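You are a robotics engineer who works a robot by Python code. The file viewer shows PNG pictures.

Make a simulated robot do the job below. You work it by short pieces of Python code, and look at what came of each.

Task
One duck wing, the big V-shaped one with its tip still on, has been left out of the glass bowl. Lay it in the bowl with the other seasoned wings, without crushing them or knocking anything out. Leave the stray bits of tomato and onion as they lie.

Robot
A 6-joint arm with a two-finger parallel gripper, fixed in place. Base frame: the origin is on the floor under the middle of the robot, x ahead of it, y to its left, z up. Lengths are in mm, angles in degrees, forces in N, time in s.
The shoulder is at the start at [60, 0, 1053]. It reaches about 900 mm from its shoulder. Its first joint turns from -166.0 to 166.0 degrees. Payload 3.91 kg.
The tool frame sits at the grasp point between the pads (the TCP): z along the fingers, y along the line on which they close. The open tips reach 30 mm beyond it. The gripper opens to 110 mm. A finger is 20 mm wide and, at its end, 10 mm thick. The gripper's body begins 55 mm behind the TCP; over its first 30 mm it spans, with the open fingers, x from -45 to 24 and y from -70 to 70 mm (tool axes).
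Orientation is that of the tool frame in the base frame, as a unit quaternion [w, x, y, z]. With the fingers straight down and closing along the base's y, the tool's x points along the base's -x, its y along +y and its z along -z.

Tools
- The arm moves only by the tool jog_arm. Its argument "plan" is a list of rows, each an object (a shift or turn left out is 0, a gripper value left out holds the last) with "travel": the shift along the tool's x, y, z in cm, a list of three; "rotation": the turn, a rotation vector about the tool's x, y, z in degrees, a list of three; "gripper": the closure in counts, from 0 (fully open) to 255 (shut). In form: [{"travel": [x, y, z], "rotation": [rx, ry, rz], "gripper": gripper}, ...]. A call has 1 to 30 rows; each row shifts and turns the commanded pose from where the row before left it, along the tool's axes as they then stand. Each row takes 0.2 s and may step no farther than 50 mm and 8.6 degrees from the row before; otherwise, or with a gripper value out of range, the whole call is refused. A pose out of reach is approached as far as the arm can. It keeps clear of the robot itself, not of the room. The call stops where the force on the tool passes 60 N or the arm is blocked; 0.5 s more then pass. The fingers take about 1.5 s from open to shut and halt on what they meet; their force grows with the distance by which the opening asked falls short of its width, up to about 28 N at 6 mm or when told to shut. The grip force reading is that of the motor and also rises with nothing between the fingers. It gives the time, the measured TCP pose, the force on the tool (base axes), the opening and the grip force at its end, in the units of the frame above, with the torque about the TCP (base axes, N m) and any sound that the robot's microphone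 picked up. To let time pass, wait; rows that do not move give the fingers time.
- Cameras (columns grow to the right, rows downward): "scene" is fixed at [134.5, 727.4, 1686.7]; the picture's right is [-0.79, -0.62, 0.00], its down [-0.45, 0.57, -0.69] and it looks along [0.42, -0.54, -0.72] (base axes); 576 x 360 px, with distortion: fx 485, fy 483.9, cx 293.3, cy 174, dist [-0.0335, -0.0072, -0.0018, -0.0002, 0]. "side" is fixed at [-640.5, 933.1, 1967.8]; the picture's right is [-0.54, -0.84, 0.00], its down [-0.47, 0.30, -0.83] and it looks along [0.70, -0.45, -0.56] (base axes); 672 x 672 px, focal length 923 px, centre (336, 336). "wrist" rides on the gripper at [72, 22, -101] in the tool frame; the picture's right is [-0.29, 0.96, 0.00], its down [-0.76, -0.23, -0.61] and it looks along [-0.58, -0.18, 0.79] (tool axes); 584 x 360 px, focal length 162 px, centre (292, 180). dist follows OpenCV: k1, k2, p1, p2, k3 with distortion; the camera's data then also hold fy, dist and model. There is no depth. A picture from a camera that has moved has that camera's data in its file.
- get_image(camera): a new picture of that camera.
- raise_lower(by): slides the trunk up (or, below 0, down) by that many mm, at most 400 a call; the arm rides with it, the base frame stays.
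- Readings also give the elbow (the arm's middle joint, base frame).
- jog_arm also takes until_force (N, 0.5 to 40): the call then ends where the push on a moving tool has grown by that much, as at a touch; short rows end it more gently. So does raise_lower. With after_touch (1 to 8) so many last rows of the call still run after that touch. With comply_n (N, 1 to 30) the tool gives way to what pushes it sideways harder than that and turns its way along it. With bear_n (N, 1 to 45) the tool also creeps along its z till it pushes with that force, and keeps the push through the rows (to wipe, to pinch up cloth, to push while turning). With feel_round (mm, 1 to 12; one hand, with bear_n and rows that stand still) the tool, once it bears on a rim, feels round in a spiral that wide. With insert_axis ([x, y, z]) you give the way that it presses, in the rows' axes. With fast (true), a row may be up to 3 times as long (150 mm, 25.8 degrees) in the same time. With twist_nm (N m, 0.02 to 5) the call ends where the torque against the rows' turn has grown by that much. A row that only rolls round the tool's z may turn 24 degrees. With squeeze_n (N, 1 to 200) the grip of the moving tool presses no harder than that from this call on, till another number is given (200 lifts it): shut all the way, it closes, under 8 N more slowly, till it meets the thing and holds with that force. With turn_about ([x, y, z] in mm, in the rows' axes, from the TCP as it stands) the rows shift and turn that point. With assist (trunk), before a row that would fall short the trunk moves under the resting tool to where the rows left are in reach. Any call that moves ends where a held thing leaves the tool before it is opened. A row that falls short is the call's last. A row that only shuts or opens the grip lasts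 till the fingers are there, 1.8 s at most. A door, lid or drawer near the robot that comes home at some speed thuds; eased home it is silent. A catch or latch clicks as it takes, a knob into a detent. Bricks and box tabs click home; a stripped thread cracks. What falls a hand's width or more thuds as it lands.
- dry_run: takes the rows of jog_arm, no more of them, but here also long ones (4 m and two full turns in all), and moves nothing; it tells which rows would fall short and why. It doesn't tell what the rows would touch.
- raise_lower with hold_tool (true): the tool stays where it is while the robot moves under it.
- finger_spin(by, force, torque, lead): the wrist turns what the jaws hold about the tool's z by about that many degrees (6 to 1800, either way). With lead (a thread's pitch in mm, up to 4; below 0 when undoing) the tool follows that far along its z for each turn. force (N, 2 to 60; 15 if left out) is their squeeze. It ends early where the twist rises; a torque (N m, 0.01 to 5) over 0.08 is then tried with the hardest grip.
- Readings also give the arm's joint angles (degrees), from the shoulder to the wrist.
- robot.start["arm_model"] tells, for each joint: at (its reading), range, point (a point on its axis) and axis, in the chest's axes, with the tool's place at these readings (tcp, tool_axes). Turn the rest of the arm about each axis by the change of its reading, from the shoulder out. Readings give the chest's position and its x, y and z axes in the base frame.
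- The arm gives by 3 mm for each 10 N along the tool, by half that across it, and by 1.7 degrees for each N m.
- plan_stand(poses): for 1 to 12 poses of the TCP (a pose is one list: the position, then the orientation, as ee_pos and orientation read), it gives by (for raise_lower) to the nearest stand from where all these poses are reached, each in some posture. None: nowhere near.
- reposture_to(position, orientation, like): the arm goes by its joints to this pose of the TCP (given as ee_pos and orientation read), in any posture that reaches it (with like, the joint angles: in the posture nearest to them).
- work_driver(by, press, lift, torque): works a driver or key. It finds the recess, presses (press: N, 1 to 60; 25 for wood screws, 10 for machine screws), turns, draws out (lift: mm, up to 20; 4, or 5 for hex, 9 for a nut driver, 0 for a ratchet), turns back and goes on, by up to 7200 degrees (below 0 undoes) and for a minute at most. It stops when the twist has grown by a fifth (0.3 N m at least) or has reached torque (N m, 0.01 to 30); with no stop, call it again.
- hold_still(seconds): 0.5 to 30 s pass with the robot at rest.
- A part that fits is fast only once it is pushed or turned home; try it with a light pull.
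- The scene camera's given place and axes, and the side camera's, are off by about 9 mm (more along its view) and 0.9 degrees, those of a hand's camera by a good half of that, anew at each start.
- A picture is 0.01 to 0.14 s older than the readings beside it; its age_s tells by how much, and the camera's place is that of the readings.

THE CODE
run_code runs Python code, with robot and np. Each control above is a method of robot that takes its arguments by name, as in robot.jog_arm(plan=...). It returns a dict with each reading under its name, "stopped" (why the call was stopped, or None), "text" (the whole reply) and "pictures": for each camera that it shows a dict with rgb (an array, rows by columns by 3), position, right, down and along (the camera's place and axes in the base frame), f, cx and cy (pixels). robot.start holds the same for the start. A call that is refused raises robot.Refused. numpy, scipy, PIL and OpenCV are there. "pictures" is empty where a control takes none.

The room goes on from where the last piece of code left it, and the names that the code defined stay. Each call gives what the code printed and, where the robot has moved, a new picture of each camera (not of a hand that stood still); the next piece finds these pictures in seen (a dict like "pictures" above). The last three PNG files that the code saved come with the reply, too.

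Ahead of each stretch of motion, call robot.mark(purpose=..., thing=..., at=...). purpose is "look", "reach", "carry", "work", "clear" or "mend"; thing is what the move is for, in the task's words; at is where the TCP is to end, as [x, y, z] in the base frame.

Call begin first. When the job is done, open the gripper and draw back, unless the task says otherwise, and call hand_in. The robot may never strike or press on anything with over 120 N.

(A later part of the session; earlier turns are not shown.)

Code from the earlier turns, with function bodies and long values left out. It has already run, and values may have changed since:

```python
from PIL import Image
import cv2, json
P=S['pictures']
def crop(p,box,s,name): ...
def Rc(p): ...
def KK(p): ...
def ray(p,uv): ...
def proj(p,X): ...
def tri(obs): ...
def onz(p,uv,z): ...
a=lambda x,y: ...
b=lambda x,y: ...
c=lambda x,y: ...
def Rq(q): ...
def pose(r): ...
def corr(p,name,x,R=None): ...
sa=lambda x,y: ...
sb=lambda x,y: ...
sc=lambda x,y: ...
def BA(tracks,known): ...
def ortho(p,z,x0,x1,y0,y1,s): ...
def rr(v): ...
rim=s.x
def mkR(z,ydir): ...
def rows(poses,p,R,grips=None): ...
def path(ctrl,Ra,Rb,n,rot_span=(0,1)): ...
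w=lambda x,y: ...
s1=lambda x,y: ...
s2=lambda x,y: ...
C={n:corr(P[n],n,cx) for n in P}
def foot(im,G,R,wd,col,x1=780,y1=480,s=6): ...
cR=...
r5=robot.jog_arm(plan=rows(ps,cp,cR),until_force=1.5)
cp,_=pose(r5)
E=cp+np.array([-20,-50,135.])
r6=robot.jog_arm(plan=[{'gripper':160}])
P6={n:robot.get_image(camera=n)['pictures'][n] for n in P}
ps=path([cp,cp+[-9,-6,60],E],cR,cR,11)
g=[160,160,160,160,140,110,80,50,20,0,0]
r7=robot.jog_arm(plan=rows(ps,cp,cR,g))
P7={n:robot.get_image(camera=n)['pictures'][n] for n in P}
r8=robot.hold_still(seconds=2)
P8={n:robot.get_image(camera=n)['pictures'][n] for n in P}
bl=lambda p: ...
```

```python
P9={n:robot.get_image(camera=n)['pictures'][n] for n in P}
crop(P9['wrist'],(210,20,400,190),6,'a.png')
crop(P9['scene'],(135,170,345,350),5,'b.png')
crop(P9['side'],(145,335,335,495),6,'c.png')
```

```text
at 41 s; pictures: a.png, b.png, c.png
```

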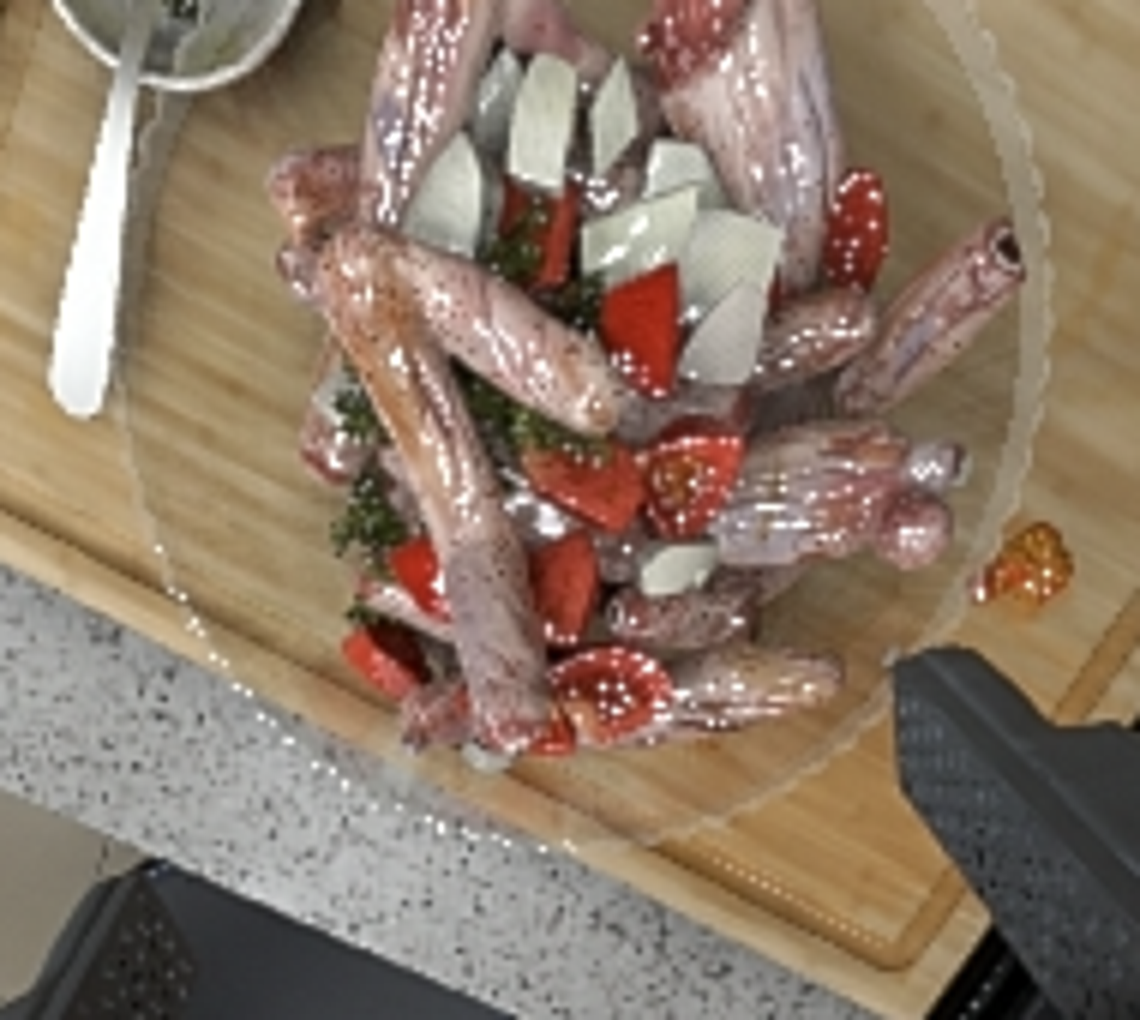

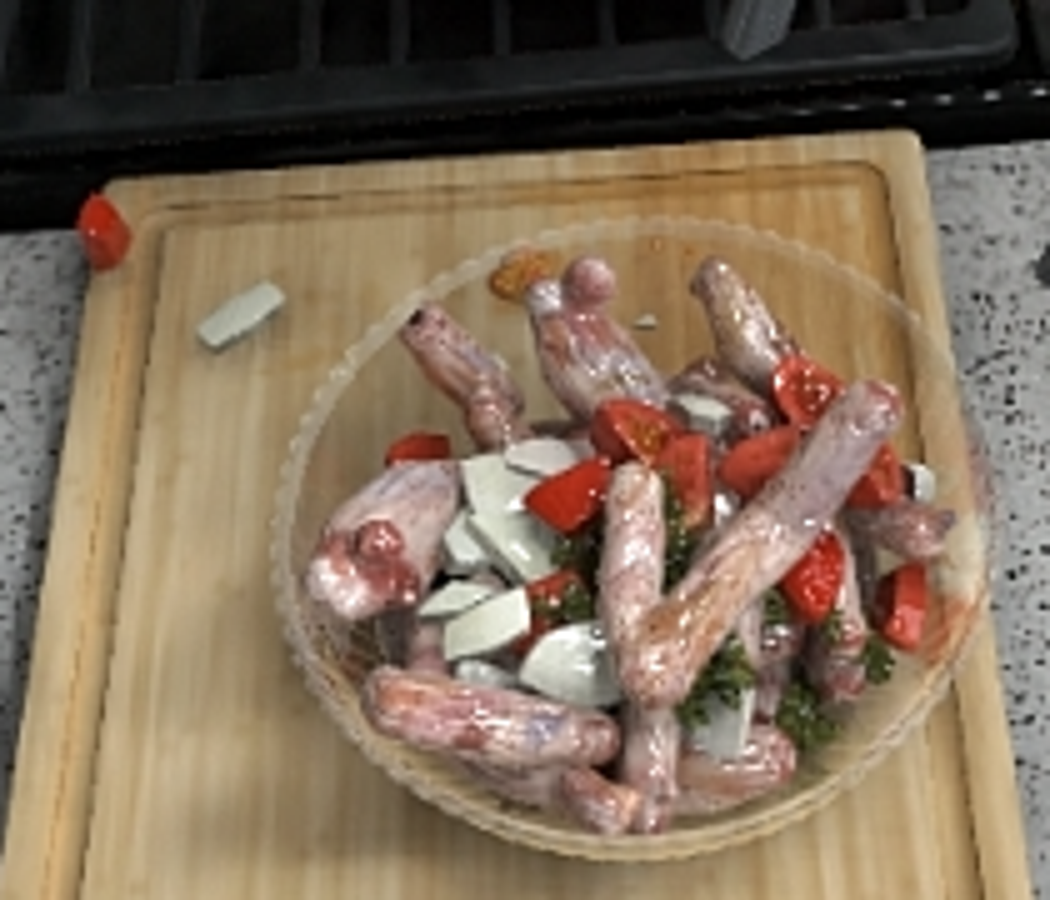

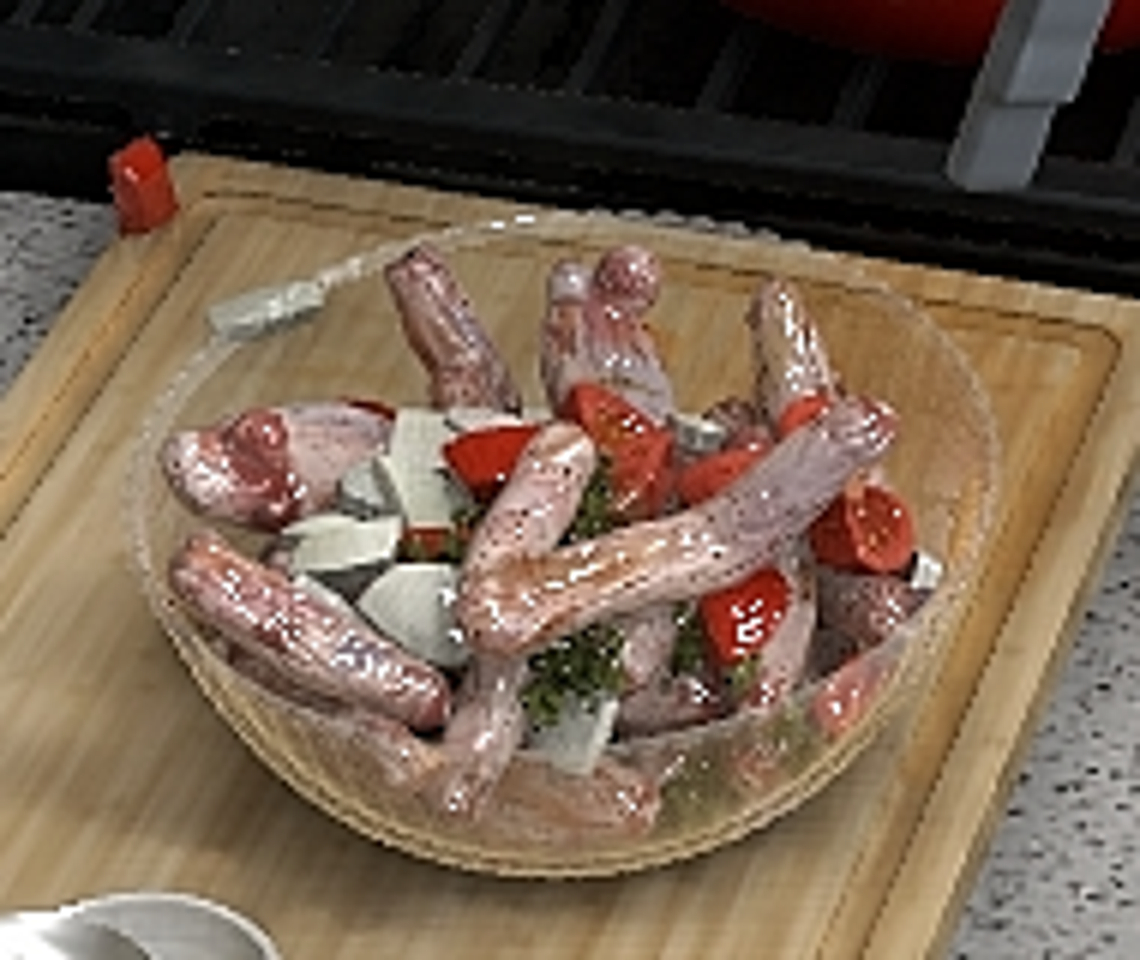

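Request:
hand_in()

```text
Handed in.
```

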